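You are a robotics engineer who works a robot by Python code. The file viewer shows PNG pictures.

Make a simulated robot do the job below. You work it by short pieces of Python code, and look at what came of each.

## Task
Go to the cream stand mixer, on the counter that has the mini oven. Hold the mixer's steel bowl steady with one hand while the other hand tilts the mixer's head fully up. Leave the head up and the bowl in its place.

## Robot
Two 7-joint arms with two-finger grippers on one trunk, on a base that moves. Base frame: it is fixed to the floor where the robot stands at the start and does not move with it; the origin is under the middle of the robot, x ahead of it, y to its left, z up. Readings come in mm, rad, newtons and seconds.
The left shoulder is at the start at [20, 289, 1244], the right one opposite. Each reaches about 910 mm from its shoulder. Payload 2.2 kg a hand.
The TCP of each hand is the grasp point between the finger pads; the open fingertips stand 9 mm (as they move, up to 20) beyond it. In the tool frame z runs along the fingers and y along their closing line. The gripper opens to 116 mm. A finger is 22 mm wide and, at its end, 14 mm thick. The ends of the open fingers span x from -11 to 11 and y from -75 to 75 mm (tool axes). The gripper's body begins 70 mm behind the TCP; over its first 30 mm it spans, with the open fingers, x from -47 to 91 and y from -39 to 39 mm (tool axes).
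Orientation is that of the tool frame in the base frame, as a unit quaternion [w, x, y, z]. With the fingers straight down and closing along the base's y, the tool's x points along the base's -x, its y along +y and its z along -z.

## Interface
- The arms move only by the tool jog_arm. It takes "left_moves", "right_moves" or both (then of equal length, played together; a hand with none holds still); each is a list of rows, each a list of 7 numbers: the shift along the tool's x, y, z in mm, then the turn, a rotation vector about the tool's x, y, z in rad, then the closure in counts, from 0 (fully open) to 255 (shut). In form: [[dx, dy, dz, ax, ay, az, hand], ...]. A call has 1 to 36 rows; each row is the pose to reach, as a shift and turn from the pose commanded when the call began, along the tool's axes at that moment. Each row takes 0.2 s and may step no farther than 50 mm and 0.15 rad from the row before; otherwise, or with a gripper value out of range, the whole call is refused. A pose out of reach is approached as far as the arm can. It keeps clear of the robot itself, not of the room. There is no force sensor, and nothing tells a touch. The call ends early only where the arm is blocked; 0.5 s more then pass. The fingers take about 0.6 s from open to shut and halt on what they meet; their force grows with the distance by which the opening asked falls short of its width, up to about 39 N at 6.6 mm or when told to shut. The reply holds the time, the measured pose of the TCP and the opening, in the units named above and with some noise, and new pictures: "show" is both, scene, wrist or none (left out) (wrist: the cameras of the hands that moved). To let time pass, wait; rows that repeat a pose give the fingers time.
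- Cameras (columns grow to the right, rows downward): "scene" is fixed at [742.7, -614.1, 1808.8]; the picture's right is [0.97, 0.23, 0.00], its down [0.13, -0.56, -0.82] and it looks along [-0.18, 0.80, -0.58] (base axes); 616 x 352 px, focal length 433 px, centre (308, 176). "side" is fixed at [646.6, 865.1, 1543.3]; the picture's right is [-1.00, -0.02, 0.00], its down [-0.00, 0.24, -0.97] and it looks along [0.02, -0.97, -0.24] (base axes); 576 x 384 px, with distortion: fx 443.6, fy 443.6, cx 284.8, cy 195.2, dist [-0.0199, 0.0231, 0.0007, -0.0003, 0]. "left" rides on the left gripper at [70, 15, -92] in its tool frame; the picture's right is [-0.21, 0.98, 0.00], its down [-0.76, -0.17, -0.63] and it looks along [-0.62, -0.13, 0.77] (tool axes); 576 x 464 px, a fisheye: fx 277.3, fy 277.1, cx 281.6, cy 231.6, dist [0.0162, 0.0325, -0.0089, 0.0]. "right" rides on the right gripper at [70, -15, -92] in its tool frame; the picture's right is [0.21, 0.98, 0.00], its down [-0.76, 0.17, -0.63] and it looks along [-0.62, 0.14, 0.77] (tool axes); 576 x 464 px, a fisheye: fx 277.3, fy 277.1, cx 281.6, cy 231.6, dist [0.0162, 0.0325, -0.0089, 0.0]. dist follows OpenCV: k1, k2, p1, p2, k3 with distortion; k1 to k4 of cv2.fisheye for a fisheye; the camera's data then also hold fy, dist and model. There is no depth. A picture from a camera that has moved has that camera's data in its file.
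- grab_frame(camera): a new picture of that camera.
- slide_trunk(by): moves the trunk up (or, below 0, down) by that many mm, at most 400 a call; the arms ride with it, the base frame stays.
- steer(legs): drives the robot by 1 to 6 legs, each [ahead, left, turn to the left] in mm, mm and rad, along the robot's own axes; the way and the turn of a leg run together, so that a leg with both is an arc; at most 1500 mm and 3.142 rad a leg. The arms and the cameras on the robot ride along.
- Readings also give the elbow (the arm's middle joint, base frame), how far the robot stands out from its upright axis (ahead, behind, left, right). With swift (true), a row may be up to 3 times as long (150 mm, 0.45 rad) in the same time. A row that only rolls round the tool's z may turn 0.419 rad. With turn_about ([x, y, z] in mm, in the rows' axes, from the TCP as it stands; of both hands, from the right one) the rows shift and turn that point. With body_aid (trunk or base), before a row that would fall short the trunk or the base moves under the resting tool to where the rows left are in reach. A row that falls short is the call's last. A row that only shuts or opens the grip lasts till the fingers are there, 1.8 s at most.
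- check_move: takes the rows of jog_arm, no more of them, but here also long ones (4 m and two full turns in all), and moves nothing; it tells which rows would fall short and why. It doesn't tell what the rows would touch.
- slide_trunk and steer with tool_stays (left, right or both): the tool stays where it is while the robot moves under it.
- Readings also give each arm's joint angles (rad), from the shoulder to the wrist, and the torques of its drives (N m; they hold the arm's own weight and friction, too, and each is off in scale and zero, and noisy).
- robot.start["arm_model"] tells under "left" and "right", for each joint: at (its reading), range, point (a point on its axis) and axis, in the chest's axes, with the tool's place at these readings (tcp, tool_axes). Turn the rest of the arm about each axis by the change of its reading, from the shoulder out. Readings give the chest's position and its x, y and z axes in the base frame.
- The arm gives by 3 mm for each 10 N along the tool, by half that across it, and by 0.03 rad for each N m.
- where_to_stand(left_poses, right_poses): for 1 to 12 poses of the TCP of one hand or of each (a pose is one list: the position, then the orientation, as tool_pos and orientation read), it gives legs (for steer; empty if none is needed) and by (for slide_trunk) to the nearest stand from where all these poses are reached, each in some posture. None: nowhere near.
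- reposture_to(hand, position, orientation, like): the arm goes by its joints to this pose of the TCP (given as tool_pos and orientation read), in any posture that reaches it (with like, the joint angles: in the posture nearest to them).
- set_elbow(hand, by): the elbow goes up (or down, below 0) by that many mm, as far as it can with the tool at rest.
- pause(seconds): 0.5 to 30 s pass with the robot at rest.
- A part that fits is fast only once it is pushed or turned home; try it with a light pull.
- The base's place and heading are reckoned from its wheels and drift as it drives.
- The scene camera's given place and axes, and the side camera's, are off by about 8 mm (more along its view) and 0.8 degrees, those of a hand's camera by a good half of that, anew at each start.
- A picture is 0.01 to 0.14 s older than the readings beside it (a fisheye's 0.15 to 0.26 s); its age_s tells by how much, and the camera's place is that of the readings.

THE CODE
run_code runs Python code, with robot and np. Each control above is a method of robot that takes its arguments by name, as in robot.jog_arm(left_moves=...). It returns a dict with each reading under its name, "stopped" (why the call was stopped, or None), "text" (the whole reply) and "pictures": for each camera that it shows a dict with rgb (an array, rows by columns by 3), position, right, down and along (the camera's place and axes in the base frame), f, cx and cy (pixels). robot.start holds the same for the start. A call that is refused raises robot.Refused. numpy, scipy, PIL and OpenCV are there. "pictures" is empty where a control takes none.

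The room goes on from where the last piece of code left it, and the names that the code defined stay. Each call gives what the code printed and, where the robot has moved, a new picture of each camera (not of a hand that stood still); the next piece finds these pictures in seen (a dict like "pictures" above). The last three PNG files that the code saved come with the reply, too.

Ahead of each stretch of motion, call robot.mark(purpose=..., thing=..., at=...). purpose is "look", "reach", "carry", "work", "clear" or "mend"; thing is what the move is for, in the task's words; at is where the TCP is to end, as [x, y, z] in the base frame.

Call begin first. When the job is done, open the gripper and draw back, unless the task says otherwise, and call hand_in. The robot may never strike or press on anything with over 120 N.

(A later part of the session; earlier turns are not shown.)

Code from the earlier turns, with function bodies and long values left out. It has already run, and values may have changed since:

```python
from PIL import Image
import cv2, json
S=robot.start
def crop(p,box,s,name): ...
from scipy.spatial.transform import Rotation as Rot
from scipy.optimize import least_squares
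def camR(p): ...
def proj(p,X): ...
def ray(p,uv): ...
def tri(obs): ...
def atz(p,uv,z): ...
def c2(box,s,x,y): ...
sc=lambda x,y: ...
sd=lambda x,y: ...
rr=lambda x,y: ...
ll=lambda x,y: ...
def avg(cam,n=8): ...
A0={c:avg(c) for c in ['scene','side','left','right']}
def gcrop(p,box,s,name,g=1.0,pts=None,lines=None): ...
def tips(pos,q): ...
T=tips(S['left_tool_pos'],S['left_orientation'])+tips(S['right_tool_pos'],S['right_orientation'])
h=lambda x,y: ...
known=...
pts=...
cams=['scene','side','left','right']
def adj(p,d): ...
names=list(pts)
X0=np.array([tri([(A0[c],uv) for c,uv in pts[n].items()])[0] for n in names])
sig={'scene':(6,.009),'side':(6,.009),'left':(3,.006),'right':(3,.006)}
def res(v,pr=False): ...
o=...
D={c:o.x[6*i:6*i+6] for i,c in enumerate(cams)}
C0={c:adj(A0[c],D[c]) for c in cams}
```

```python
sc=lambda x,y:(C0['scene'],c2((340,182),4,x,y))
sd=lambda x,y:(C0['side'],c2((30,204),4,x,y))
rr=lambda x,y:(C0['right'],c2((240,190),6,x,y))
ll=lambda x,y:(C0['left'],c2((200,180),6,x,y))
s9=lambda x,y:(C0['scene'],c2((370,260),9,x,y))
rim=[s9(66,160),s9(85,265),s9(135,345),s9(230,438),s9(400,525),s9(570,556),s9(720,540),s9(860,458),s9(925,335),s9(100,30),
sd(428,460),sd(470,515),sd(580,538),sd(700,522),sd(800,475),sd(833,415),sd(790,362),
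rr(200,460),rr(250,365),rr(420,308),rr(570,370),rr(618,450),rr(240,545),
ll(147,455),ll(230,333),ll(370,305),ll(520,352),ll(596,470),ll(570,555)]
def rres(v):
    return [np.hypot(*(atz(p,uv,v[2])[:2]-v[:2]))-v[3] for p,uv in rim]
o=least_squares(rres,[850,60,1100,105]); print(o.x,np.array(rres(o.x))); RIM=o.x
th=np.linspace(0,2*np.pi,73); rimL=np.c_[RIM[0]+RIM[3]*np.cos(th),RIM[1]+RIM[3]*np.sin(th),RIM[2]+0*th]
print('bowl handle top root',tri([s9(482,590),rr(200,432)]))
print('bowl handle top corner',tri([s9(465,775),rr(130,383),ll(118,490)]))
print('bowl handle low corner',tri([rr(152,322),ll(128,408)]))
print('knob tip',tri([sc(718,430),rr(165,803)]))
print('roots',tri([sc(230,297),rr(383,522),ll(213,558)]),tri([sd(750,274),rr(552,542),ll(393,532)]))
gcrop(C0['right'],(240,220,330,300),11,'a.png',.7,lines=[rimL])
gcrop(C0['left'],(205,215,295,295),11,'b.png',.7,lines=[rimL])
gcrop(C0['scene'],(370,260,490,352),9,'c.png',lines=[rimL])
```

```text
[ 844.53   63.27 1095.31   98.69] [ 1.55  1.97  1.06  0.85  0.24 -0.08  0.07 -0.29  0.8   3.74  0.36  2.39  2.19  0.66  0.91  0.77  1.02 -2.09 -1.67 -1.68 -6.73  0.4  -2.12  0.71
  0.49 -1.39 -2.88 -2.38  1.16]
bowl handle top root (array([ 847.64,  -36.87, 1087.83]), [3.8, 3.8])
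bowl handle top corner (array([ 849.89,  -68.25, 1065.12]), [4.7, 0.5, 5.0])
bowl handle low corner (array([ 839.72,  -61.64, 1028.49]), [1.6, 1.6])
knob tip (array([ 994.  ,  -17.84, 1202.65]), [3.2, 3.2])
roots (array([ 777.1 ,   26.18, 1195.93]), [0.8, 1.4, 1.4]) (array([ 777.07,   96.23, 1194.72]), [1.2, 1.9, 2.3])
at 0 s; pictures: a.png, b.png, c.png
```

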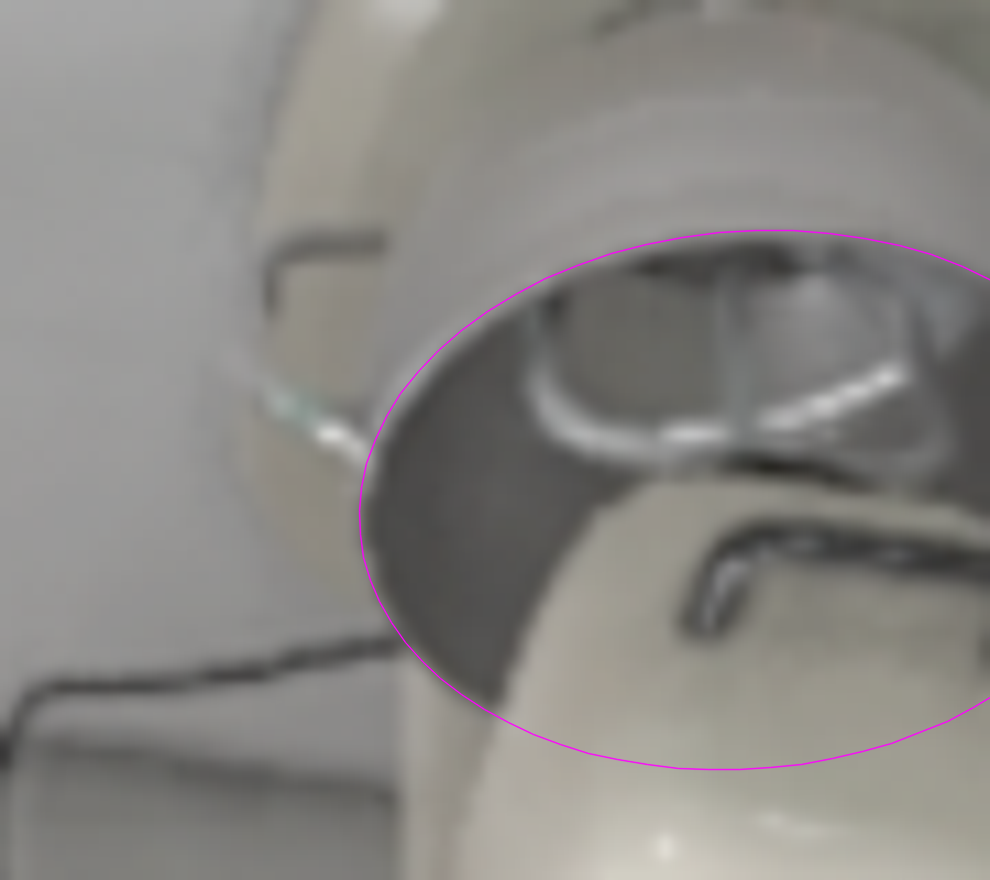

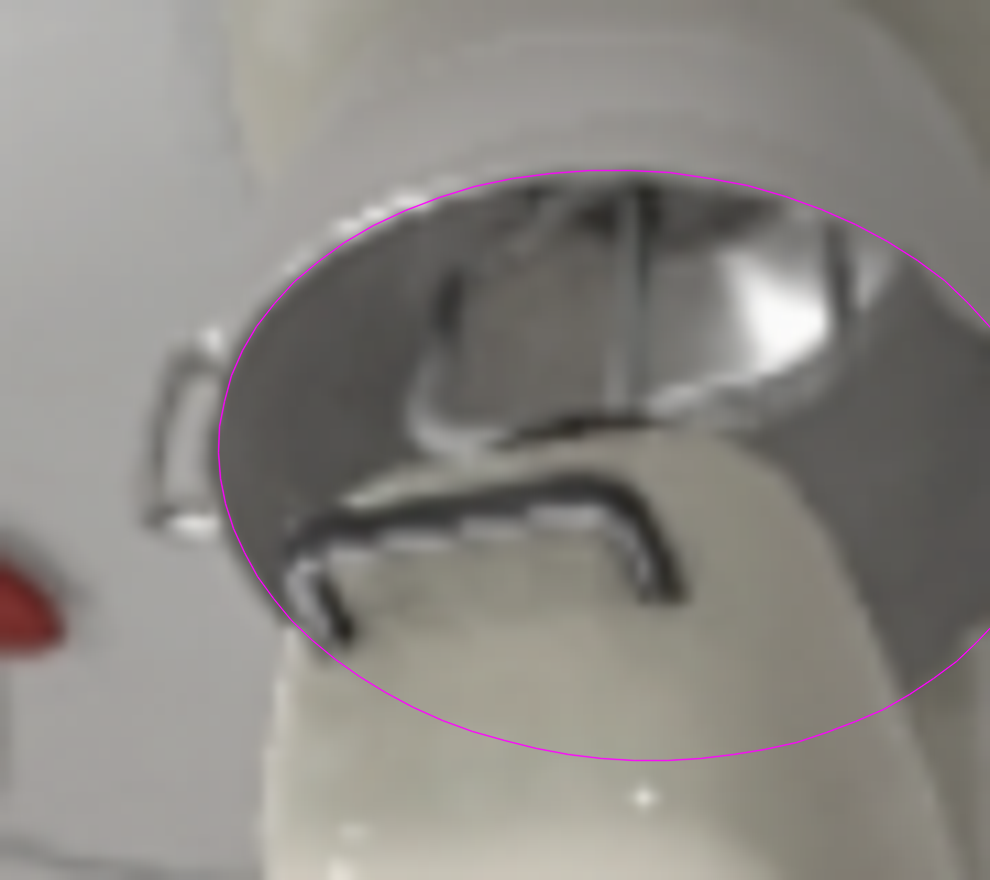

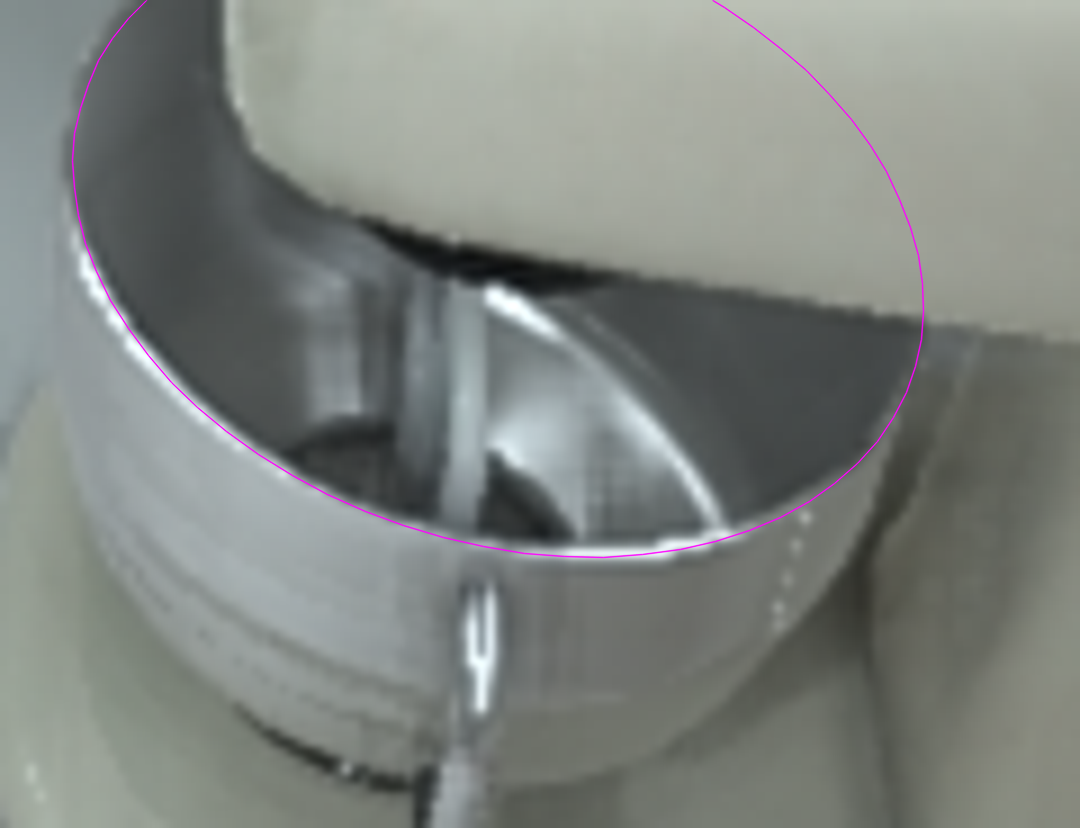

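```python
yaw=np.radians(1.7); U=np.array([np.cos(yaw),np.sin(yaw),0]); V=np.array([-np.sin(yaw),np.cos(yaw),0]); Z=np.array([0,0,1.])
O=np.array([845,63,0.])
def atv(p,uv,v):
    o,d=ray(p,uv); t=(v-(o-O)@V)/(d@V); X=o+t*d; return np.array([(X-O)@U,(X-O)@V,X[2]])
for n,q,v in [('col top rear',sd(152,408),40),('col top front',sd(365,405),50),('head bottom',sd(450,402),50),('head top edge',sd(450,163),45),('far top',sd(450,97),-45),('rear',sd(95,200),30),('rear low',sd(165,372),45),('nose',sd(757,330),35),
 ('sc col top rear',sc(808,497),-40),('sc knob centre',sc(718,408),-62),('sc head bottom',sc(550,460),-55),('sc top edge',sc(600,275),-45),('sc rear',sc(918,330),-30)]:
    print(n,atv(*q,v))
print('wheel',tri([(C0['right'],h(697,97)),(C0['left'],h(540,46))]),tri([(C0['right'],h(548,60)),(C0['left'],h(393,87))]))
print('wheel on floor',atz(C0['right'],h(697,97),50),atz(C0['left'],h(540,46),50),atz(C0['right'],h(548,60),50))
print('cabinet foot',atz(C0['right'],h(520,195),0),atz(C0['right'],h(520,195),100),atz(C0['left'],h(800,140),100))
print('towel low',tri([(C0['right'],h(618,185)),(C0['left'],h(500,165))]))
print('table leg',atz(C0['right'],h(437,57),0),atz(C0['left'],h(312,135),0))
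print('big bowl',tri([(C0['side'],h(688,474)),(C0['right'],h(120,147))]))
print('door',atz(C0['right'],h(445,170),100),atz(C0['left'],h(370,226),100))
gcrop(C0['side'],(40,240,160,340),9,'a.png',.6)
gcrop(C0['scene'],(470,240,590,340),9,'b.png',1.0)
```

```text
col top rear [ 219.36   40.   1126.5 ]
col top front [ 114.47   50.   1133.55]
head bottom [  74.55   50.   1135.17]
head top edge [  67.72   45.   1252.53]
far top [  94.11  -45.   1254.13]
rear [ 239.1    30.   1228.04]
rear low [ 208.63   45.   1147.82]
nose [ -68.41   35.   1165.06]
sc col top rear [ 218.75  -40.   1124.02]
sc knob centre [ 153.79  -62.   1197.04]
sc head bottom [  93.46  -55.   1137.96]
sc top edge [  91.39  -45.   1252.45]
sc rear [ 236.01  -30.   1232.74]
wheel (array([265.55, 190.31, 154.36]), [2.1, 2.1]) (array([ 264.22, -186.95,  127.42]), [1.0, 1.0])
wheel on floor [259.91 212.83  50.  ] [261.34 187.68  50.  ] [ 262.72 -190.28   50.  ]
cabinet foot [ 656.83 -190.31    0.  ] [ 635.8  -186.29  100.  ] [609.23 817.3  100.  ]
towel low (array([520.14,  41.58, 287.26]), [1.0, 1.0])
table leg [ 302.69 -489.42    0.  ] [ 302.51 -494.46    0.  ]
big bowl (array([ 438.22, -692.3 ,  987.69]), [2.8, 2.8])
door [ 602.34 -399.1   100.  ] [ 604.68 -382.14  100.  ]
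at 0 s; pictures: a.png, b.png
```

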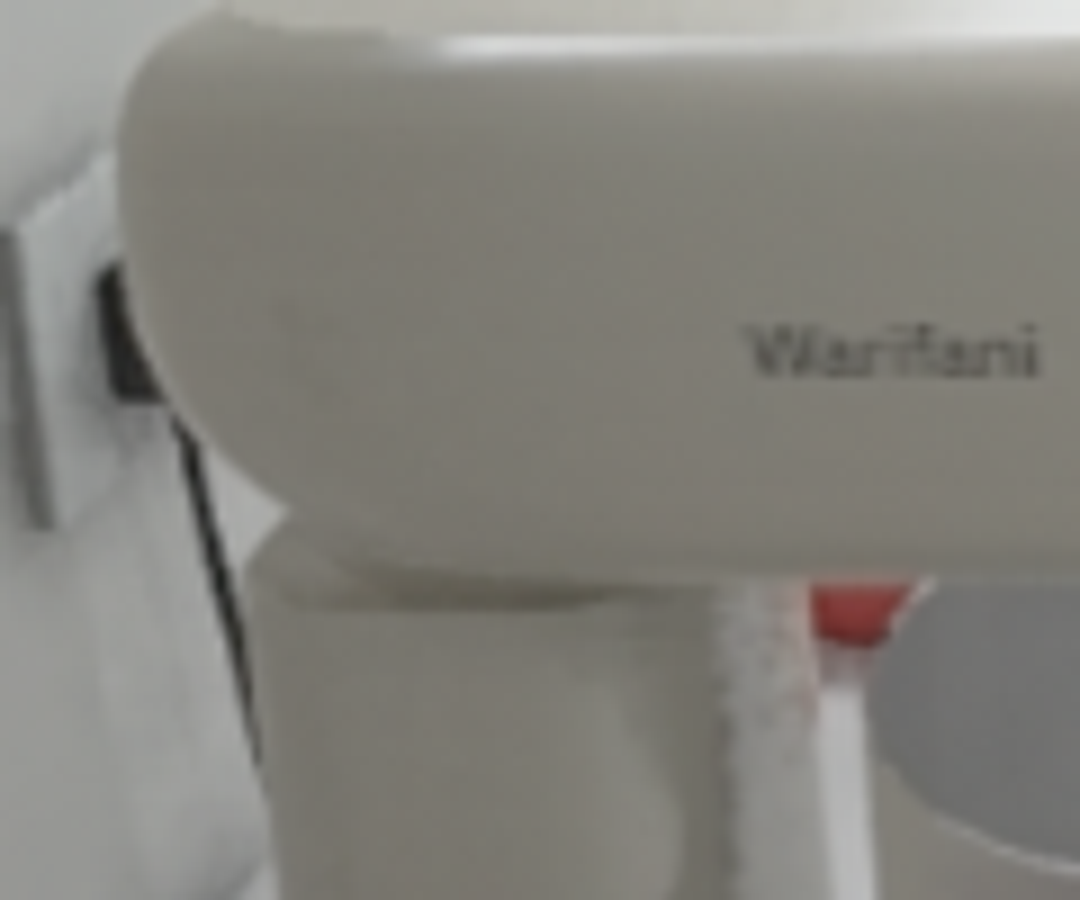

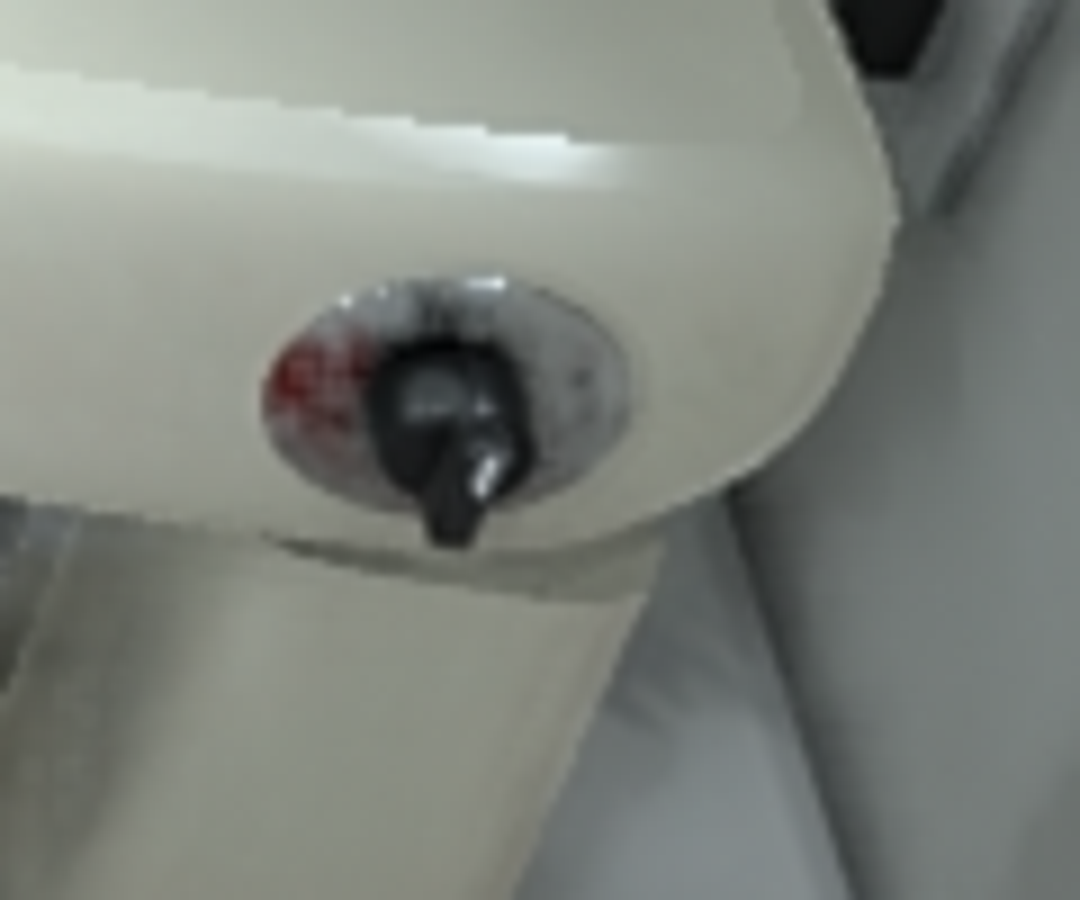

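```python
AM=S['arm_model']
def q2R(q): q=np.array(q,float); return Rot.from_quat(np.r_[q[1:],q[0]]).as_matrix()
def R2q(R): q=Rot.from_matrix(R).as_quat(); return [float(q[3])]+[float(a) for a in q[:3]]
def fk(side,q,chest,Rc=np.eye(3)):
    m=AM[side]; R=np.eye(3); t=np.zeros(3); P=[];Ax=[]
    for i in range(7):
        a=np.array(m['axis'][i]); a=a/np.linalg.norm(a); p=np.array(m['point'][i]); P.append(R@p+t); Ax.append(R@a)
        Ri=Rot.from_rotvec(a*(q[i]-m['at'][i])).as_matrix(); t=t+R@(p-Ri@p); R=R@Ri
    return chest+Rc@(R@np.array(m['tcp'])+t), Rc@R@np.array(m['tool_axes']).T, chest+np.array(P)@Rc.T, np.array(Ax)@Rc.T
def jac(side,q,chest):
    p,R,P,Ax=fk(side,q,chest); return p,R,P,np.vstack([np.cross(Ax,p-P).T/300,Ax.T])
def ik(side,q0,p,R,chest,it=30,ns=.05):
    rg=np.array(AM[side]['range']); mid=rg.mean(1); hw=(rg[:,1]-rg[:,0])/2; q=np.array(q0,float)
    for k in range(it):
        a,b,P,J=jac(side,q,chest); e=np.r_[(p-a)/300,Rot.from_matrix(R@b.T).as_rotvec()]
        Ji=J.T@np.linalg.inv(J@J.T+1e-3*np.eye(6)); dq=Ji@e
        if k<it-5: dq+=(np.eye(7)-np.linalg.pinv(J)@J)@(-ns*((q-mid)/hw)**3)
        dq*=min(1,.3/np.abs(dq).max()); q=np.clip(q+dq,rg[:,0],rg[:,1])
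    a,b,P,J=jac(side,q,chest)
    return q,np.linalg.norm(p-a),np.linalg.norm(Rot.from_matrix(R@b.T).as_rotvec()),P
def frame(z,x):
    z=np.array(z,float); z/=np.linalg.norm(z); x=np.array(x,float); x=x-z*(x@z); x/=np.linalg.norm(x); return np.array([x,np.cross(z,x),z]).T
from scipy.spatial.transform import Slerp
def slerp(R0,R1,t): return R0@Rot.from_rotvec(Rot.from_matrix(R0.T@R1).as_rotvec()*t).as_matrix()
ch0=np.array(S['chest position'])
print(fk('left',S['left_joint angles'],ch0)[0],fk('right',S['right_joint angles'],ch0)[0])
HB=np.array([749,60.5,1194.5]); HG=O+170*U+1175*Z
def tilt(p,R,a,hg=None,k=1):
    hg=HG if hg is None else hg
    Q=Rot.from_rotvec(V*a).as_matrix(); return hg+Q@(p-hg),Rot.from_rotvec(V*a*k).as_matrix()@R
def track(side,q,poses,chest,show=4):
    for i,(p,R) in enumerate(poses):
        q,e,er,P=ik(side,q,p,R,chest,it=12)
        if i%show==show-1 or i==len(poses)-1: print('  ',i,q,'err %.0f %.2f'%(e,er),'elbow',P[3].round(),'wrist',P[5].round())
    return q
def line(p0,R0,p1,R1,n): return [(p0+(p1-p0)*t,slerp(R0,R1,t)) for t in np.linspace(0,1,n+1)[1:]]
adv=np.array([200,0,0.]); ch=ch0+adv
for sx in (1,-1):
    print('LEFT x_tool',sx); Rg=frame(U,sx*V)
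    q=track('left',S['left_joint angles'],line(np.array(S['left_tool_pos'])+adv,q2R(S['left_orientation']),HB-70*U,Rg,16),ch)
    q=track('left',q,[tilt(HB,Rg,np.radians(a)) for a in range(0,61,5)],ch,3)
BH=np.array([849,-66,1047.])
for sx in (1,-1):
    print('RIGHT x_tool',sx); zt=V*np.cos(.3)+U*np.sin(.3)-Z*.15; Rg=frame(zt,sx*Z)
    q=track('right',S['right_joint angles'],line(np.array(S['right_tool_pos'])+adv,q2R(S['right_orientation']),BH-70*Rg[:,2],Rg,20)+[(BH,Rg)],ch)
```

```text
[ 419.83  208.96 1517.36] [ 380.43 -109.27 1551.01]
LEFT x_tool 1
   3 [ 2.85  0.28  0.91  1.55 -0.82 -1.59  0.54] err 0 0.00 elbow [ 341.  365. 1579.] wrist [ 570.  121. 1625.]
   7 [ 2.79  0.24  1.    1.94 -1.31 -1.37  0.72] err 0 0.00 elbow [ 358.  350. 1575.] wrist [ 515.   63. 1494.]
   11 [ 2.65  0.08  0.97  2.21 -1.9  -1.39  1.  ] err 0 0.00 elbow [ 406.  293. 1557.] wrist [ 478.   41. 1345.]
   15 [ 2.43 -0.18  0.75  2.29 -2.46 -1.64  1.17] err 0 0.00 elbow [ 467.  201. 1498.] wrist [ 472.   52. 1195.]
   2 [ 2.48  0.02  0.78  2.08 -2.41 -1.26  0.85] err 0 0.00 elbow [ 462.  274. 1516.] wrist [ 552.   55. 1277.]
   5 [ 2.53  0.17  0.92  1.87 -1.99 -1.02  0.33] err 0 0.00 elbow [ 444.  326. 1529.] wrist [ 594.   56. 1393.]
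   8 [ 2.45  0.18  1.04  1.47 -1.51 -1.07 -0.28] err 0 0.00 elbow [ 463.  328. 1513.] wrist [ 665.   58. 1494.]
   11 [ 2.28 -0.01  1.13  0.76 -1.18 -1.36 -0.83] err 0 0.00 elbow [ 503.  254. 1471.] wrist [ 759.   61. 1574.]
   12 [ 2.13 -0.31  1.12  0.03 -1.11 -1.59 -1.2 ] err 10 0.01 elbow [ 514.  151. 1410.] wrist [ 786.   65. 1591.]
LEFT x_tool -1
   3 [ 2.88  0.51  0.86  1.65 -0.6  -1.27  1.1 ] err 0 0.00 elbow [ 323.  445. 1557.] wrist [ 567.  222. 1624.]
   7 [ 2.96  0.54  0.75  2.13 -1.18 -0.61  1.98] err 0 0.00 elbow [ 300.  456. 1558.] wrist [ 511.  201. 1493.]
   11 [ 2.08  0.62  1.43  2.41 -2.41 -1.42  3.  ] err 0 0.02 elbow [ 495.  476. 1394.] wrist [ 475.  143. 1343.]
   15 [ 1.55  0.34  1.43  2.34 -2.86 -1.99  3.  ] err 65 0.50 elbow [ 573.  381. 1234.] wrist [ 462.   65. 1198.]
   2 [ 1.54  0.37  1.69  2.09 -2.86 -1.76  3.  ] err 17 0.11 elbow [ 571.  390. 1238.] wrist [ 551.   55. 1276.]
   5 [ 1.73  0.34  1.82  1.87 -2.48 -1.71  2.94] err 0 0.00 elbow [ 567.  381. 1307.] wrist [ 594.   56. 1393.]
   8 [ 1.98  0.27  1.72  1.47 -2.02 -1.56  2.76] err 0 0.00 elbow [ 547.  357. 1390.] wrist [ 665.   58. 1494.]
   11 [ 2.13  0.02  1.53  0.77 -1.59 -1.52  2.34] err 0 0.00 elbow [ 528.  265. 1437.] wrist [ 759.   61. 1574.]
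   12 [ 2.12 -0.27  1.48  0.11 -1.48 -1.59  1.98] err 8 0.00 elbow [ 513.  162. 1421.] wrist [ 788.   65. 1591.]
RIGHT x_tool 1
   3 [ 2.69  0.23  0.83  1.19 -0.17 -1.71  0.98] err 0 0.00 elbow [ 396. -351. 1557.] wrist [ 666. -171. 1648.]
   7 [ 2.48  0.43  0.86  1.39 -0.13 -1.38  1.19] err 0 0.00 elbow [ 443. -419. 1500.] wrist [ 725. -234. 1520.]
   11 [ 2.25  0.58  0.87  1.49 -0.04 -1.07  1.27] err 0 0.00 elbow [ 480. -468. 1426.] wrist [ 761. -287. 1378.]
   15 [ 1.94  0.67  0.94  1.49  0.15 -0.81  1.2 ] err 0 0.00 elbow [ 506. -496. 1335.] wrist [ 775. -321. 1231.]
   19 [ 1.57  0.69  1.12  1.39  0.44 -0.66  1.03] err 0 0.00 elbow [ 519. -498. 1229.] wrist [ 776. -331. 1088.]
   20 [ 1.53  0.53  1.15  1.29  0.48 -0.6   1.01] err 0 0.00 elbow [ 547. -448. 1216.] wrist [ 794. -264. 1078.]
RIGHT x_tool -1
   3 [ 2.8   0.33  0.94  1.45 -0.49 -1.43  0.6 ] err 0 0.00 elbow [ 354. -384. 1569.] wrist [ 590. -156. 1649.]
   7 [ 2.59  0.6   1.04  1.79 -0.83 -0.97  0.54] err 0 0.00 elbow [ 398. -471. 1504.] wrist [ 608. -208. 1524.]
   11 [ 2.27  0.78  1.08  1.94 -1.12 -0.56  0.33] err 0 0.00 elbow [ 441. -526. 1412.] wrist [ 645. -258. 1385.]
   15 [ 1.7   0.88  1.38  1.81 -0.94 -0.36 -0.45] err 0 0.00 elbow [ 475. -549. 1270.] wrist [ 701. -301. 1237.]
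   19 [ 1.11  0.71  1.88  1.39 -0.5  -0.67 -1.49] err 0 0.00 elbow [ 488. -504. 1120.] wrist [ 776. -331. 1088.]
   20 [ 1.15  0.56  1.82  1.29 -0.49 -0.6  -1.5 ] err 0 0.00 elbow [ 519. -456. 1116.] wrist [ 794. -264. 1078.]
at 0 s; pictures: none, as the robot has not moved
```

```python
def Lframe(yw,pt=0):
    R=frame(U,V); R=Rot.from_rotvec(-Z*np.radians(yw)).as_matrix()@R; return Rot.from_rotvec(V*np.radians(pt)).as_matrix()@R
for a,dy,dz,yw,pt,k in [(200,0,0,15,0,.8),(220,0,0,15,-8,.9),(220,-40,50,15,0,1),(220,-40,0,15,-5,.85)]:
    adv=np.array([a,dy,dz]); ch=ch0+adv; Rg=Lframe(yw,pt); print(a,dy,dz,yw,pt,k)
    q=track('left',S['left_joint angles'],line(np.array(S['left_tool_pos'])+adv,q2R(S['left_orientation']),HB-70*Rg[:,2],Rg,16),ch,16)
    q=track('left',q,[tilt(HB,Rg,np.radians(a),k=k) for a in range(0,66,5)],ch,4)
print('natural branch')
adv=np.array([200,0,0]); ch=ch0+adv; Rg=Lframe(15,0)
for seed in ([1,.5,-.9,1.8,0,1,0],[1,.5,.9,1.8,0,1,0],[.5,.3,0,2,0,.5,1.5],[.5,.3,0,2,0,-.5,-1.5],[.5,.3,.5,2,1,-1,-1.5]):
    q,e,er,P=ik('left',seed,HB-70*Rg[:,2],Rg,ch,it=80); print(q,e,er,P[3].round())
    track('left',q,[tilt(HB,Rg,np.radians(a),k=.8) for a in range(0,61,5)],ch,7)
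```

```text
200 0 0 15 0 0.8
   15 [ 2.4   0.02  0.64  2.41 -2.86 -1.57  1.13] err 9 0.04 elbow [ 484.  277. 1495.] wrist [ 479.  124. 1195.]
   3 [ 2.51  0.2   0.75  2.13 -2.67 -0.99  0.84] err 0 0.00 elbow [ 451.  340. 1521.] wrist [ 565.  109. 1304.]
   7 [ 2.57  0.27  0.85  1.79 -1.89 -0.64  0.12] err 0 0.00 elbow [ 428.  364. 1533.] wrist [ 630.  111. 1438.]
   11 [ 2.36  0.21  1.08  1.16 -1.19 -0.93 -0.73] err 0 0.00 elbow [ 484.  336. 1491.] wrist [ 733.  114. 1543.]
   13 [ 2.21 -0.01  1.16  0.56 -1.01 -1.22 -1.08] err 0 0.00 elbow [ 519.  257. 1451.] wrist [ 795.  115. 1582.]
220 0 0 15 -8 0.9
   15 [ 2.4  -0.2   0.54  2.43 -2.86 -1.79  1.33] err 3 0.02 elbow [ 498.  199. 1486.] wrist [ 481.  124. 1157.]
   3 [ 2.58  0.08  0.66  2.21 -2.77 -1.12  1.05] err 0 0.00 elbow [ 453.  298. 1539.] wrist [ 562.  109. 1282.]
   7 [ 2.64  0.26  0.81  1.9  -2.09 -0.65  0.34] err 0 0.00 elbow [ 431.  359. 1546.] wrist [ 623.  111. 1424.]
   11 [ 2.44  0.23  1.01  1.3  -1.21 -0.85 -0.64] err 0 0.00 elbow [ 484.  346. 1509.] wrist [ 727.  113. 1537.]
   13 [ 2.29  0.09  1.12  0.81 -1.02 -1.13 -0.96] err 0 0.00 elbow [ 524.  292. 1473.] wrist [ 791.  115. 1579.]
220 -40 50 15 0 1
   15 [ 2.38 -0.2   0.4   2.49 -2.86 -1.71  1.46] err 17 0.08 elbow [ 505.  162. 1529.] wrist [ 478.  125. 1195.]
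   3 [ 2.59  0.1   0.53  2.26 -2.83 -0.98  1.16] err 0 0.00 elbow [ 454.  270. 1588.] wrist [ 568.  109. 1315.]
   7 [ 2.77  0.11  0.5   1.91 -1.82 -0.28  0.29] err 0 0.00 elbow [ 397.  275. 1622.] wrist [ 642.  111. 1459.]
   11 [ 2.4   0.26  0.94  1.25 -0.95 -0.95 -0.84] err 0 0.00 elbow [ 494.  319. 1545.] wrist [ 762.  115. 1568.]
   13 [ 2.21  0.07  1.03  0.64 -0.8  -1.33 -1.11] err 0 0.00 elbow [ 541.  246. 1499.] wrist [ 834.  117. 1606.]
220 -40 0 15 -5 0.85
   15 [ 2.47 -0.17  0.43  2.51 -2.86 -1.72  1.42] err 17 0.09 elbow [ 483.  175. 1505.] wrist [ 479.  125. 1171.]
   3 [ 2.66  0.11  0.54  2.26 -2.85 -1.03  1.15] err 0 0.00 elbow [ 430.  272. 1554.] wrist [ 563.  109. 1290.]
   7 [ 2.75  0.26  0.64  1.94 -2.1  -0.49  0.4 ] err 0 0.00 elbow [ 400.  322. 1563.] wrist [ 625.  111. 1428.]
   11 [ 2.51  0.28  0.89  1.35 -1.1  -0.78 -0.72] err 0 0.00 elbow [ 465.  326. 1520.] wrist [ 727.  114. 1538.]
   13 [ 2.34  0.17  1.03  0.89 -0.94 -1.08 -1.  ] err 0 0.00 elbow [ 513.  282. 1484.] wrist [ 790.  115. 1579.]
natural branch
[ 2.41  0.    0.63  2.41  0.24  1.56 -1.99] 6.284990487158661e-13 8.941346544455209e-16 [ 480.  270. 1499.]
   6 [ 2.77  0.05  0.57  1.9   0.91  0.43 -2.44] err 0 0.00 elbow [ 377.  289. 1573.] wrist [ 610.  110. 1407.]
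   12 [ 2.56 -0.32 -0.06  0.92  0.48 -0.88 -1.55] err 0 0.00 elbow [ 435.  174. 1515.] wrist [ 763.  115. 1564.]
[ 2.39  0.04  0.65  2.41  0.23  1.58 -2.03] 2.5579538487363607e-13 2.1171007551007753e-15 [ 487.  283. 1492.]
   6 [ 2.76  0.07  0.58  1.9   0.92  0.44 -2.47] err 0 0.00 elbow [ 380.  295. 1571.] wrist [ 610.  110. 1407.]
   12 [ 2.56 -0.32 -0.06  0.92  0.49 -0.88 -1.55] err 0 0.00 elbow [ 435.  174. 1515.] wrist [ 763.  115. 1564.]
[ 2.97  2.57 -0.62  2.51  2.86 -1.45 -1.26] 359.6665675876094 0.8820155488672095 [191. 472. 928.]
   6 [ 2.97  2.57 -0.16  2.51  2.86 -2.01 -2.79] err 602 1.99 elbow [198. 483. 934.] wrist [ 447.  314. 1086.]
   12 [ 2.97  2.57 -0.25  2.51  2.86 -2.01 -3.  ] err 710 2.08 elbow [197. 480. 933.] wrist [ 441.  297. 1076.]
[ 1.09  0.53  1.85  2.41  2.86 -1.55 -0.31] 3.8850216306420764 0.01877396248690876 [ 516.  446. 1099.]
   6 [ 0.99 -0.27  2.57  1.94  2.86 -1.77 -1.32] err 71 0.28 elbow [ 523.  173. 1075.] wrist [ 559.   28. 1377.]
   12 [ 1.61 -0.29  2.57  1.06  2.86 -1.81 -1.25] err 44 0.78 elbow [ 563.  169. 1282.] wrist [ 694.  -31. 1520.]
[ 1.05  0.52  1.88  2.41  2.86 -1.54 -0.35] 1.9732895288941101 0.009538070042587589 [ 513.  443. 1088.]
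   6 [ 0.99 -0.27  2.57  1.94  2.86 -1.77 -1.32] err 71 0.28 elbow [ 523.  173. 1075.] wrist [ 559.   28. 1377.]
   12 [ 1.61 -0.29  2.57  1.06  2.86 -1.81 -1.25] err 44 0.78 elbow [ 563.  169. 1282.] wrist [ 694.  -31. 1520.]
at 0 s; pictures: none, as the robot has not moved
```

```python
for a,dy,dz,yw,pt,k in [(200,0,0,0,8,.72),(200,0,0,5,8,.72),(210,0,0,3,10,.7)]:
    adv=np.array([a,dy,dz]); ch=ch0+adv; Rg=Lframe(yw,pt); print(a,dy,dz,yw,pt,k)
    q=track('left',S['left_joint angles'],line(np.array(S['left_tool_pos'])+adv,q2R(S['left_orientation']),HB-60*Rg[:,2],Rg,16),ch,16)
    q=track('left',q,[tilt(HB,Rg,np.radians(a),k=k) for a in range(0,71,5)],ch,3)
Rg=Lframe(0,8); RgR=frame(V*np.cos(.15)+U*np.sin(.15)-Z*.15,Z)
LP=[tilt(HB,Rg,np.radians(a),k=.72) for a in (0,30,60)]
r=robot.where_to_stand(left_poses=[list(map(float,p))+R2q(R) for p,R in LP],right_poses=[list(map(float,BH))+R2q(RgR)]*3); print(r['text'])
```

```text
200 0 0 0 8 0.72
   15 [ 2.44 -0.05  0.82  2.27 -2.42 -1.49  1.01] err 0 0.00 elbow [ 468.  246. 1508.] wrist [ 484.   53. 1232.]
   2 [ 2.45  0.09  0.84  2.07 -2.34 -1.22  0.73] err 0 0.00 elbow [ 467.  298. 1512.] wrist [ 556.   55. 1295.]
   5 [ 2.49  0.2   0.96  1.87 -1.98 -1.05  0.29] err 0 0.00 elbow [ 452.  334. 1522.] wrist [ 596.   56. 1396.]
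   8 [ 2.44  0.2   1.05  1.52 -1.61 -1.06 -0.21] err 0 0.00 elbow [ 464.  333. 1511.] wrist [ 658.   58. 1485.]
   11 [ 2.32  0.06  1.13  0.97 -1.31 -1.23 -0.68] err 0 0.00 elbow [ 495.  282. 1483.] wrist [ 738.   60. 1557.]
   14 [ 2.12 -0.27  1.16  0.07 -1.14 -1.53 -1.2 ] err 45 0.04 elbow [ 518.  162. 1412.] wrist [ 794.   77. 1587.]
200 0 0 5 8 0.72
   15 [ 2.42  0.03  0.81  2.31 -2.55 -1.48  0.99] err 0 0.00 elbow [ 476.  276. 1503.] wrist [ 484.   76. 1232.]
   2 [ 2.43  0.16  0.85  2.1  -2.44 -1.17  0.72] err 0 0.00 elbow [ 471.  322. 1506.] wrist [ 556.   73. 1295.]
   5 [ 2.49  0.25  0.96  1.9  -2.04 -0.98  0.29] err 0 0.00 elbow [ 452.  354. 1518.] wrist [ 596.   74. 1396.]
   8 [ 2.44  0.25  1.06  1.55 -1.61 -0.98 -0.23] err 0 0.00 elbow [ 463.  350. 1509.] wrist [ 658.   76. 1485.]
   11 [ 2.32  0.11  1.15  1.02 -1.29 -1.17 -0.7 ] err 0 0.00 elbow [ 496.  300. 1482.] wrist [ 738.   78. 1557.]
   14 [ 2.17 -0.13  1.19  0.33 -1.09 -1.44 -1.11] err 41 0.04 elbow [ 521.  211. 1435.] wrist [ 798.   93. 1587.]
210 0 0 3 10 0.7
   15 [ 2.44  0.02  0.85  2.32 -2.46 -1.47  0.98] err 0 0.00 elbow [ 479.  271. 1509.] wrist [ 486.   67. 1241.]
   2 [ 2.45  0.15  0.87  2.11 -2.36 -1.19  0.7 ] err 0 0.00 elbow [ 477.  318. 1510.] wrist [ 558.   66. 1301.]
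   5 [ 2.49  0.24  0.98  1.9  -1.98 -1.03  0.26] err 0 0.00 elbow [ 460.  351. 1519.] wrist [ 598.   67. 1401.]
   8 [ 2.44  0.24  1.08  1.56 -1.59 -1.04 -0.22] err 0 0.00 elbow [ 472.  348. 1510.] wrist [ 660.   69. 1489.]
   11 [ 2.33  0.11  1.15  1.04 -1.3  -1.21 -0.68] err 0 0.00 elbow [ 503.  299. 1485.] wrist [ 741.   71. 1559.]
   14 [ 2.18 -0.15  1.18  0.33 -1.11 -1.47 -1.1 ] err 37 0.03 elbow [ 528.  206. 1437.] wrist [ 803.   84. 1591.]
legs: [[300.0, -150.0, 0.0], [0.0, 0.0, 0.262]]
by: 100.0
at 0 s; pictures: scene, side
```

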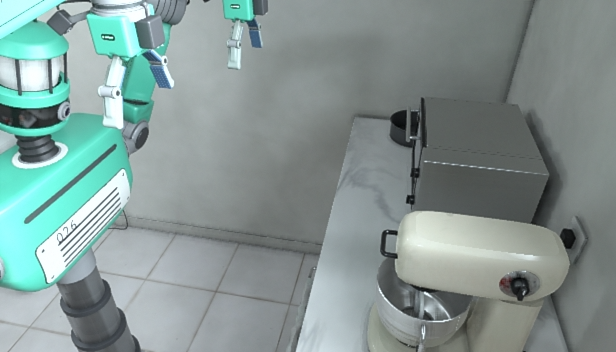

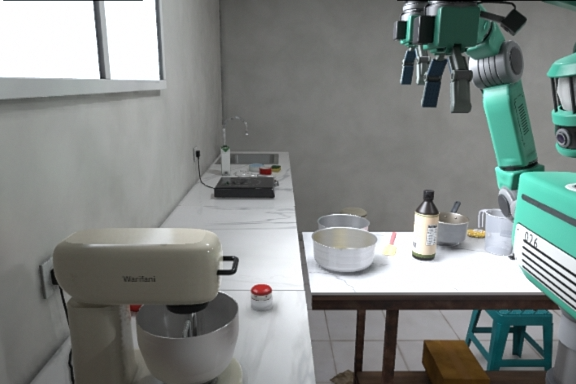

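```python
def rows_from(p0,R0,poses,g):
    gs=g if hasattr(g,'__len__') else [g]*len(poses)
    return [[float(x) for x in np.r_[R0.T@(p-p0),Rot.from_matrix(R0.T@R).as_rotvec()]]+[int(round(c))] for (p,R),c in zip(poses,gs)]
pL,RL=np.array(S['left_tool_pos']),q2R(S['left_orientation']); pR,RR=np.array(S['right_tool_pos']),q2R(S['right_orientation'])
for adv,yw in [([200,0,0],3),([220,0,0],3),([220,-30,0],3),([220,0,60],3)]:
    adv=np.array(adv,float); Rg=Lframe(yw,8)
    Lp=line(pL+adv,RL,HB-60*Rg[:,2],Rg,16)+[tilt(HB,Rg,np.radians(a),k=.72) for a in range(0,71,5)]
    Rp=line(pR+adv,RR,BH-70*RgR[:,2],RgR,16)+[(BH,RgR)]*15
    r=robot.check_move(left_moves=rows_from(pL+adv,RL,Lp,150),right_moves=rows_from(pR+adv,RR,Rp,150)); print(adv,r['text'],'\n')
```

```text
[200.   0.   0.] left hand would fall short: row 30, 31 (row 30: the arm is stretched; short by 6.0 mm and 0.017 rad; the last pose is in reach with the trunk moved by 100.0 mm; with body_aid the robot looks for a place from which the rows are in reach) 

[220.   0.   0.] left hand would fall short: row 31 (row 31: the arm is stretched; short by 18.0 mm and 0.052 rad; the last pose is in reach with the trunk moved by 100.0 mm; with body_aid the robot looks for a place from which the rows are in reach) 

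[220. -30.   0.] left hand would fall short: row 31 (row 31: the arm is stretched; short by 12.0 mm and 0.035 rad; the last pose is in reach with the trunk moved by 50.0 mm; with body_aid the robot looks for a place from which the rows are in reach) 

[220.   0.  60.] every row is in reach
at 0 s; pictures: scene, side
```

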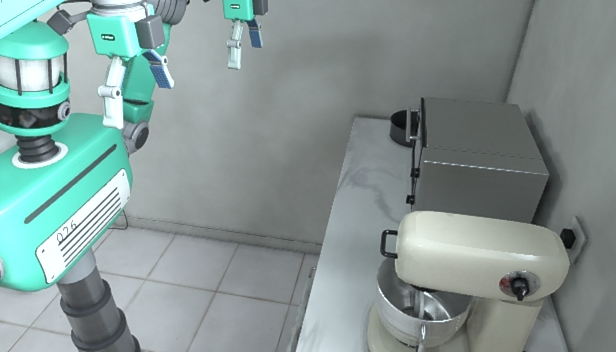

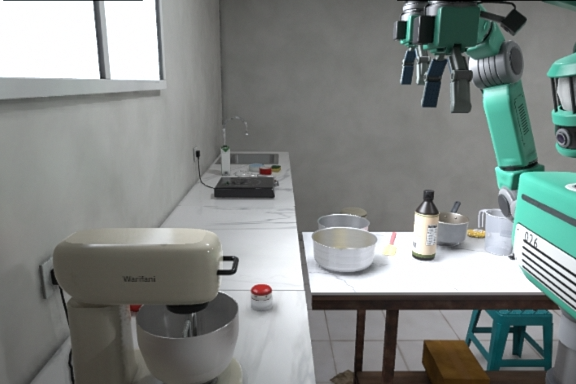

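```python
robot.mark(purpose="reach",thing="cream stand mixer",at=[644,210,1515])
r=robot.steer(legs=[[220,0,0]]); print(r['text']); last=r
```

```text
time: 2.1
left_tool_pos: [647.6, 210.6, 1514.6]
left_orientation: [-0.002, 0.0, 1.0, 0.0]
left_grip_width: 114.6
left_joint angles: [2.81, 0.255, 0.789, 1.093, -0.443, -1.944, 0.56]
left_joint torques: [11.83, -0.25, 4.8, -10.8, 0.3, -0.02, 0.11]
left_elbow: [378.2, 356.3, 1573.5]
right_tool_pos: [607.5, -109.0, 1548.4]
right_orientation: [-0.001, 0.0, 1.0, 0.0]
right_grip_width: 114.1
right_joint angles: [2.864, 0.019, 0.745, 0.929, -0.223, -2.009, 0.627]
right_joint torques: [11.78, 3.66, 2.13, -5.14, 0.23, -0.2, 0.22]
right_elbow: [361.5, -274.6, 1587.4]
trunk travel left (down, up): [-387.0, 103.0]
robot x, y, heading: [219.9, -6.7, -0.01]
stands out: [481.0, 307.0, 443.0, 359.0]
chest position: [224.9, 0.6, 1242.6]
chest axes: [[1.0, -0.0012, -0.004], [0.0012, 1.0, -0.0007], [0.004, 0.0007, 1.0]]
at 2 s; pictures: scene, right, left, side
```

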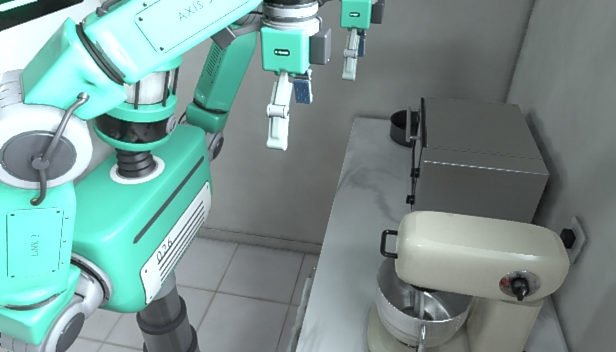

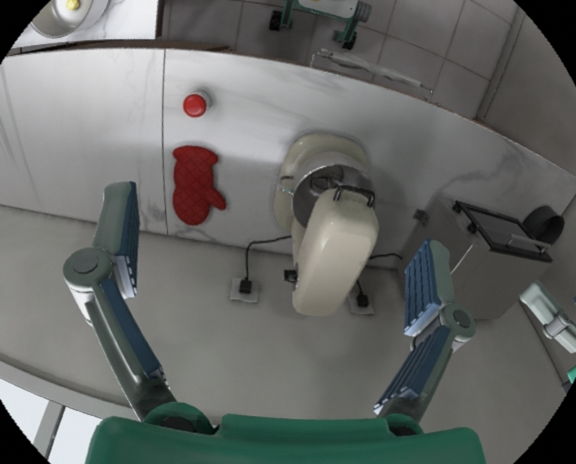

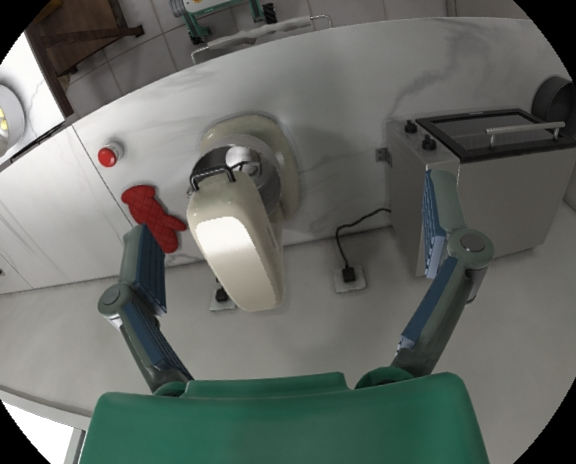

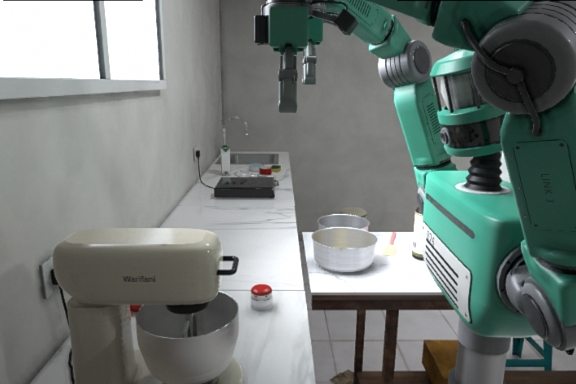

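```python
def handadj(p,c,R_now=None):
    # carry the mount correction (found at the start) along with the camera
    R0=camR(A0[c]); Rn=camR(p); M=Rn@R0.T
    return adj(p,np.r_[M@D[c][:3],M@D[c][3:]])
def cal(p,c): return adj(p,D[c]) if c in('scene','side') else handadj(p,c)
A1={c:avg(c,6) for c in cams}; C1={c:cal(A1[c],c) for c in cams}
hh=np.array([[777,26.2,1195],[750,27.4,1194.7],[748.2,93.2,1194],[777,96,1194.7]])
bh=np.array([[848,-37,1083],[849,-72,1070],[848,-62,1020],[848,-30,1015]])
gcrop(C1['right'],(265,135,385,235),9,'a.png',.7,lines=[rimL],pts=np.r_[hh,bh])
gcrop(C1['left'],(175,125,295,225),9,'b.png',.7,lines=[rimL],pts=np.r_[hh,bh])
T1=tips(last['left_tool_pos'],last['left_orientation'])+tips(last['right_tool_pos'],last['right_orientation'])
gcrop(C1['scene'],(240,20,400,160),6,'c.png',pts=T1)
```

```text
at 2 s; pictures: a.png, b.png, c.png
```

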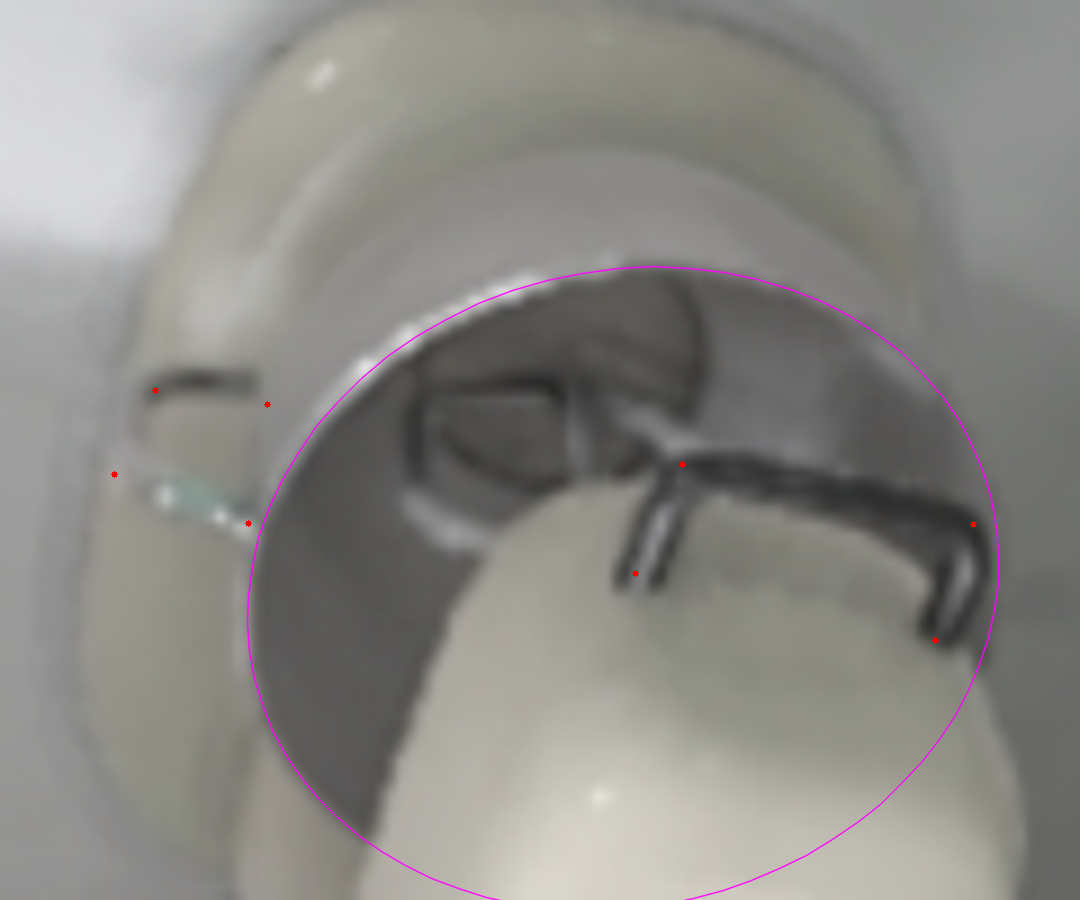

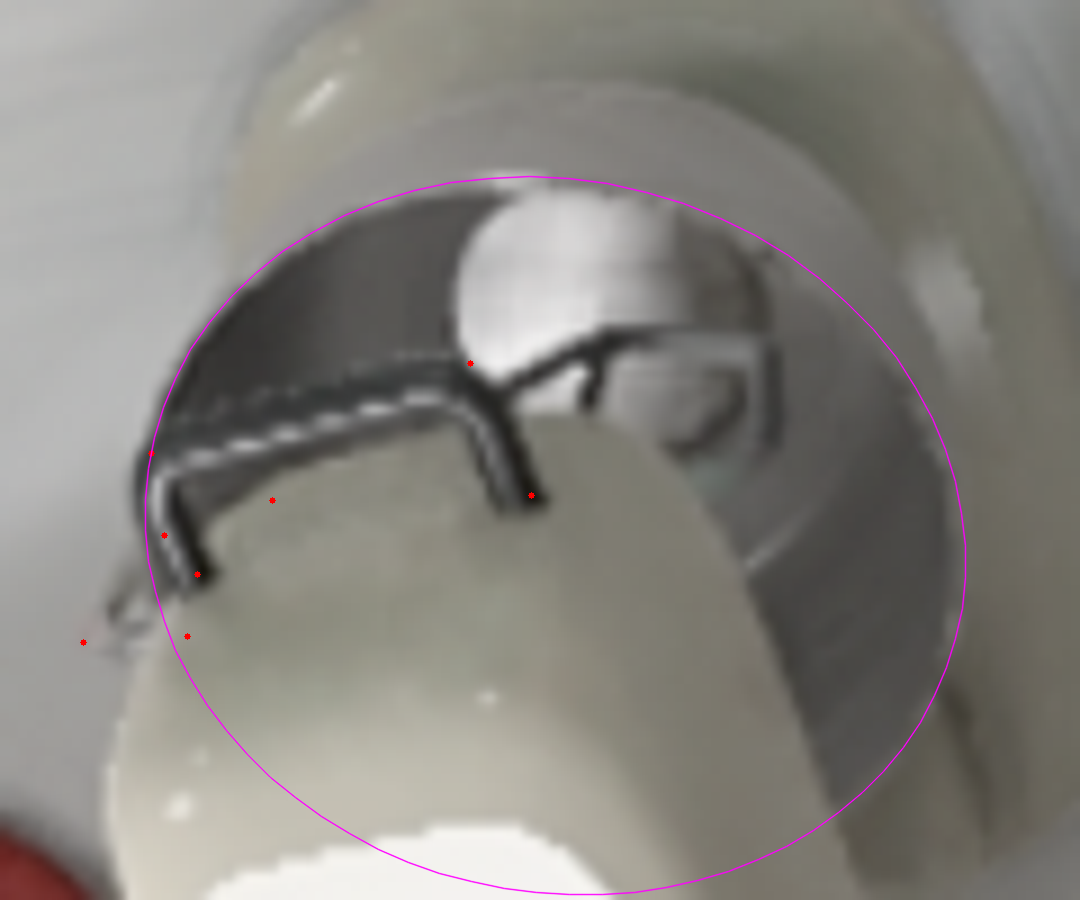

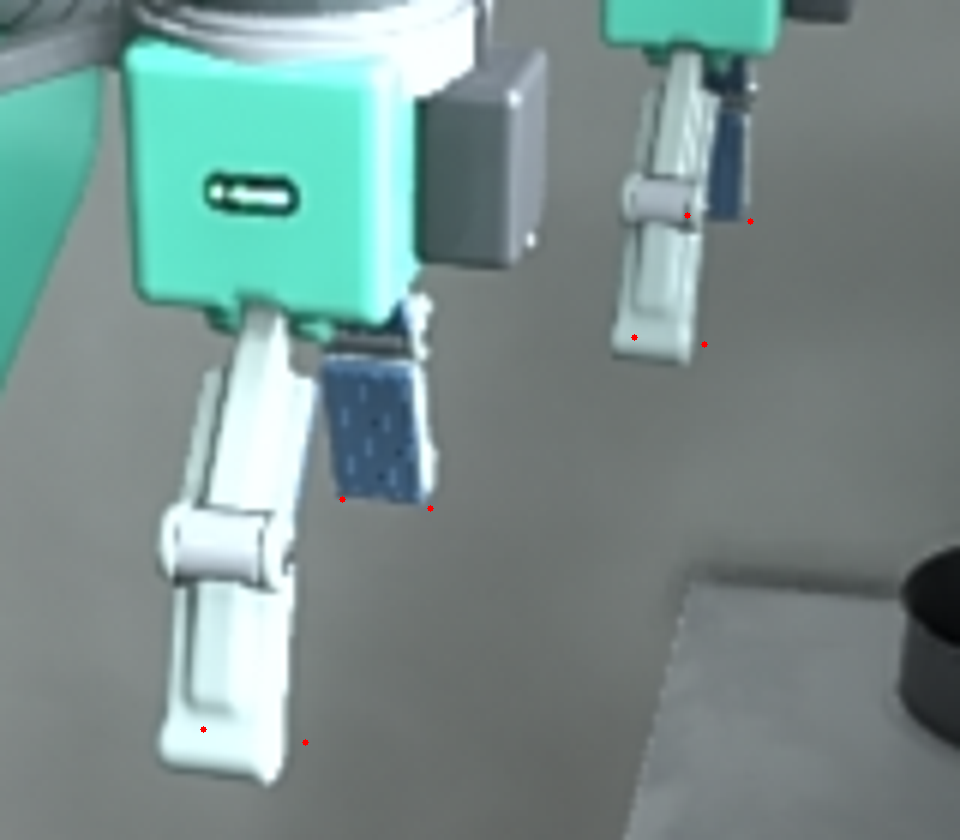

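```python
def prof(n,ramp=3):
    v=np.array([min(1,(i+.7)/ramp,(n-i-.3)/ramp) for i in range(n)]); return np.cumsum(v)/v.sum()
pL,RL=np.array(last['left_tool_pos']),q2R(last['left_orientation']); pR,RR=np.array(last['right_tool_pos']),q2R(last['right_orientation'])
RgL=Lframe(3,8); RgR=frame(V*np.cos(.12)+U*np.sin(.12)-Z*.15,Z)
HB=np.array([750,60,1194.5]); BH=np.array([849,-65,1046.])
preL=HB-60*RgL[:,2]; preR=BH-65*RgR[:,2]
ts=prof(19)
Lp=[(pL+(preL-pL)*t,slerp(RL,RgL,t)) for t in ts]
Rp=[(pR+(preR-pR)*t-V*25*np.sin(np.pi*t),slerp(RR,RgR,t)) for t in ts]
g=[min(1,t*1.3)*150 for t in ts]
lm=rows_from(pL,RL,Lp,g); rm=rows_from(pR,RR,Rp,g)
c=robot.check_move(left_moves=lm,right_moves=rm); print(c['text'])
if 'every row' in c['text']:
    robot.mark(purpose="reach",thing="mixer's steel bowl (right hand) and mixer's head (left hand)",at=[float(a) for a in BH])
    last=robot.jog_arm(left_moves=lm,right_moves=rm); print(last['text']); print(preL,preR)
```

```text
every row is in reach
time: 7.1
left_tool_pos: [688.3, 59.0, 1204.1]
left_orientation: [0.473, 0.537, 0.528, 0.457]
left_grip_width: 45.8
left_joint angles: [2.559, -0.115, 0.794, 2.363, -2.414, -1.452, 1.15]
left_joint torques: [11.77, 5.99, 3.09, -6.89, -0.22, -1.42, 0.01]
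left_elbow: [454.5, 224.1, 1530.0]
right_tool_pos: [843.1, -130.1, 1059.2]
right_orientation: [-0.439, 0.561, 0.512, 0.48]
right_grip_width: 45.9
right_joint angles: [1.772, 0.506, 0.707, 1.274, 0.744, -0.99, 0.89]
right_joint torques: [23.65, -0.27, 6.79, -2.44, 0.84, -1.22, 0.19]
right_elbow: [567.3, -444.5, 1284.6]
left joints allow a turn about the tool's z of: [0.698, -2.618]
right joints allow a turn about the tool's z of: [2.269, -4.712]
trunk travel left (down, up): [-387.0, 103.0]
robot x, y, heading: [220.1, -6.6, -0.01]
stands out: [668.0, 306.0, 350.0, 532.0]
chest position: [225.4, -3.0, 1242.6]
chest axes: [[1.0, -0.0011, -0.004], [0.0011, 1.0, 0.0018], [0.004, -0.0018, 1.0]]
[ 690.6    61.38 1202.84] [ 843.2  -129.02 1055.64]
at 7 s; pictures: scene, right, left, side
```

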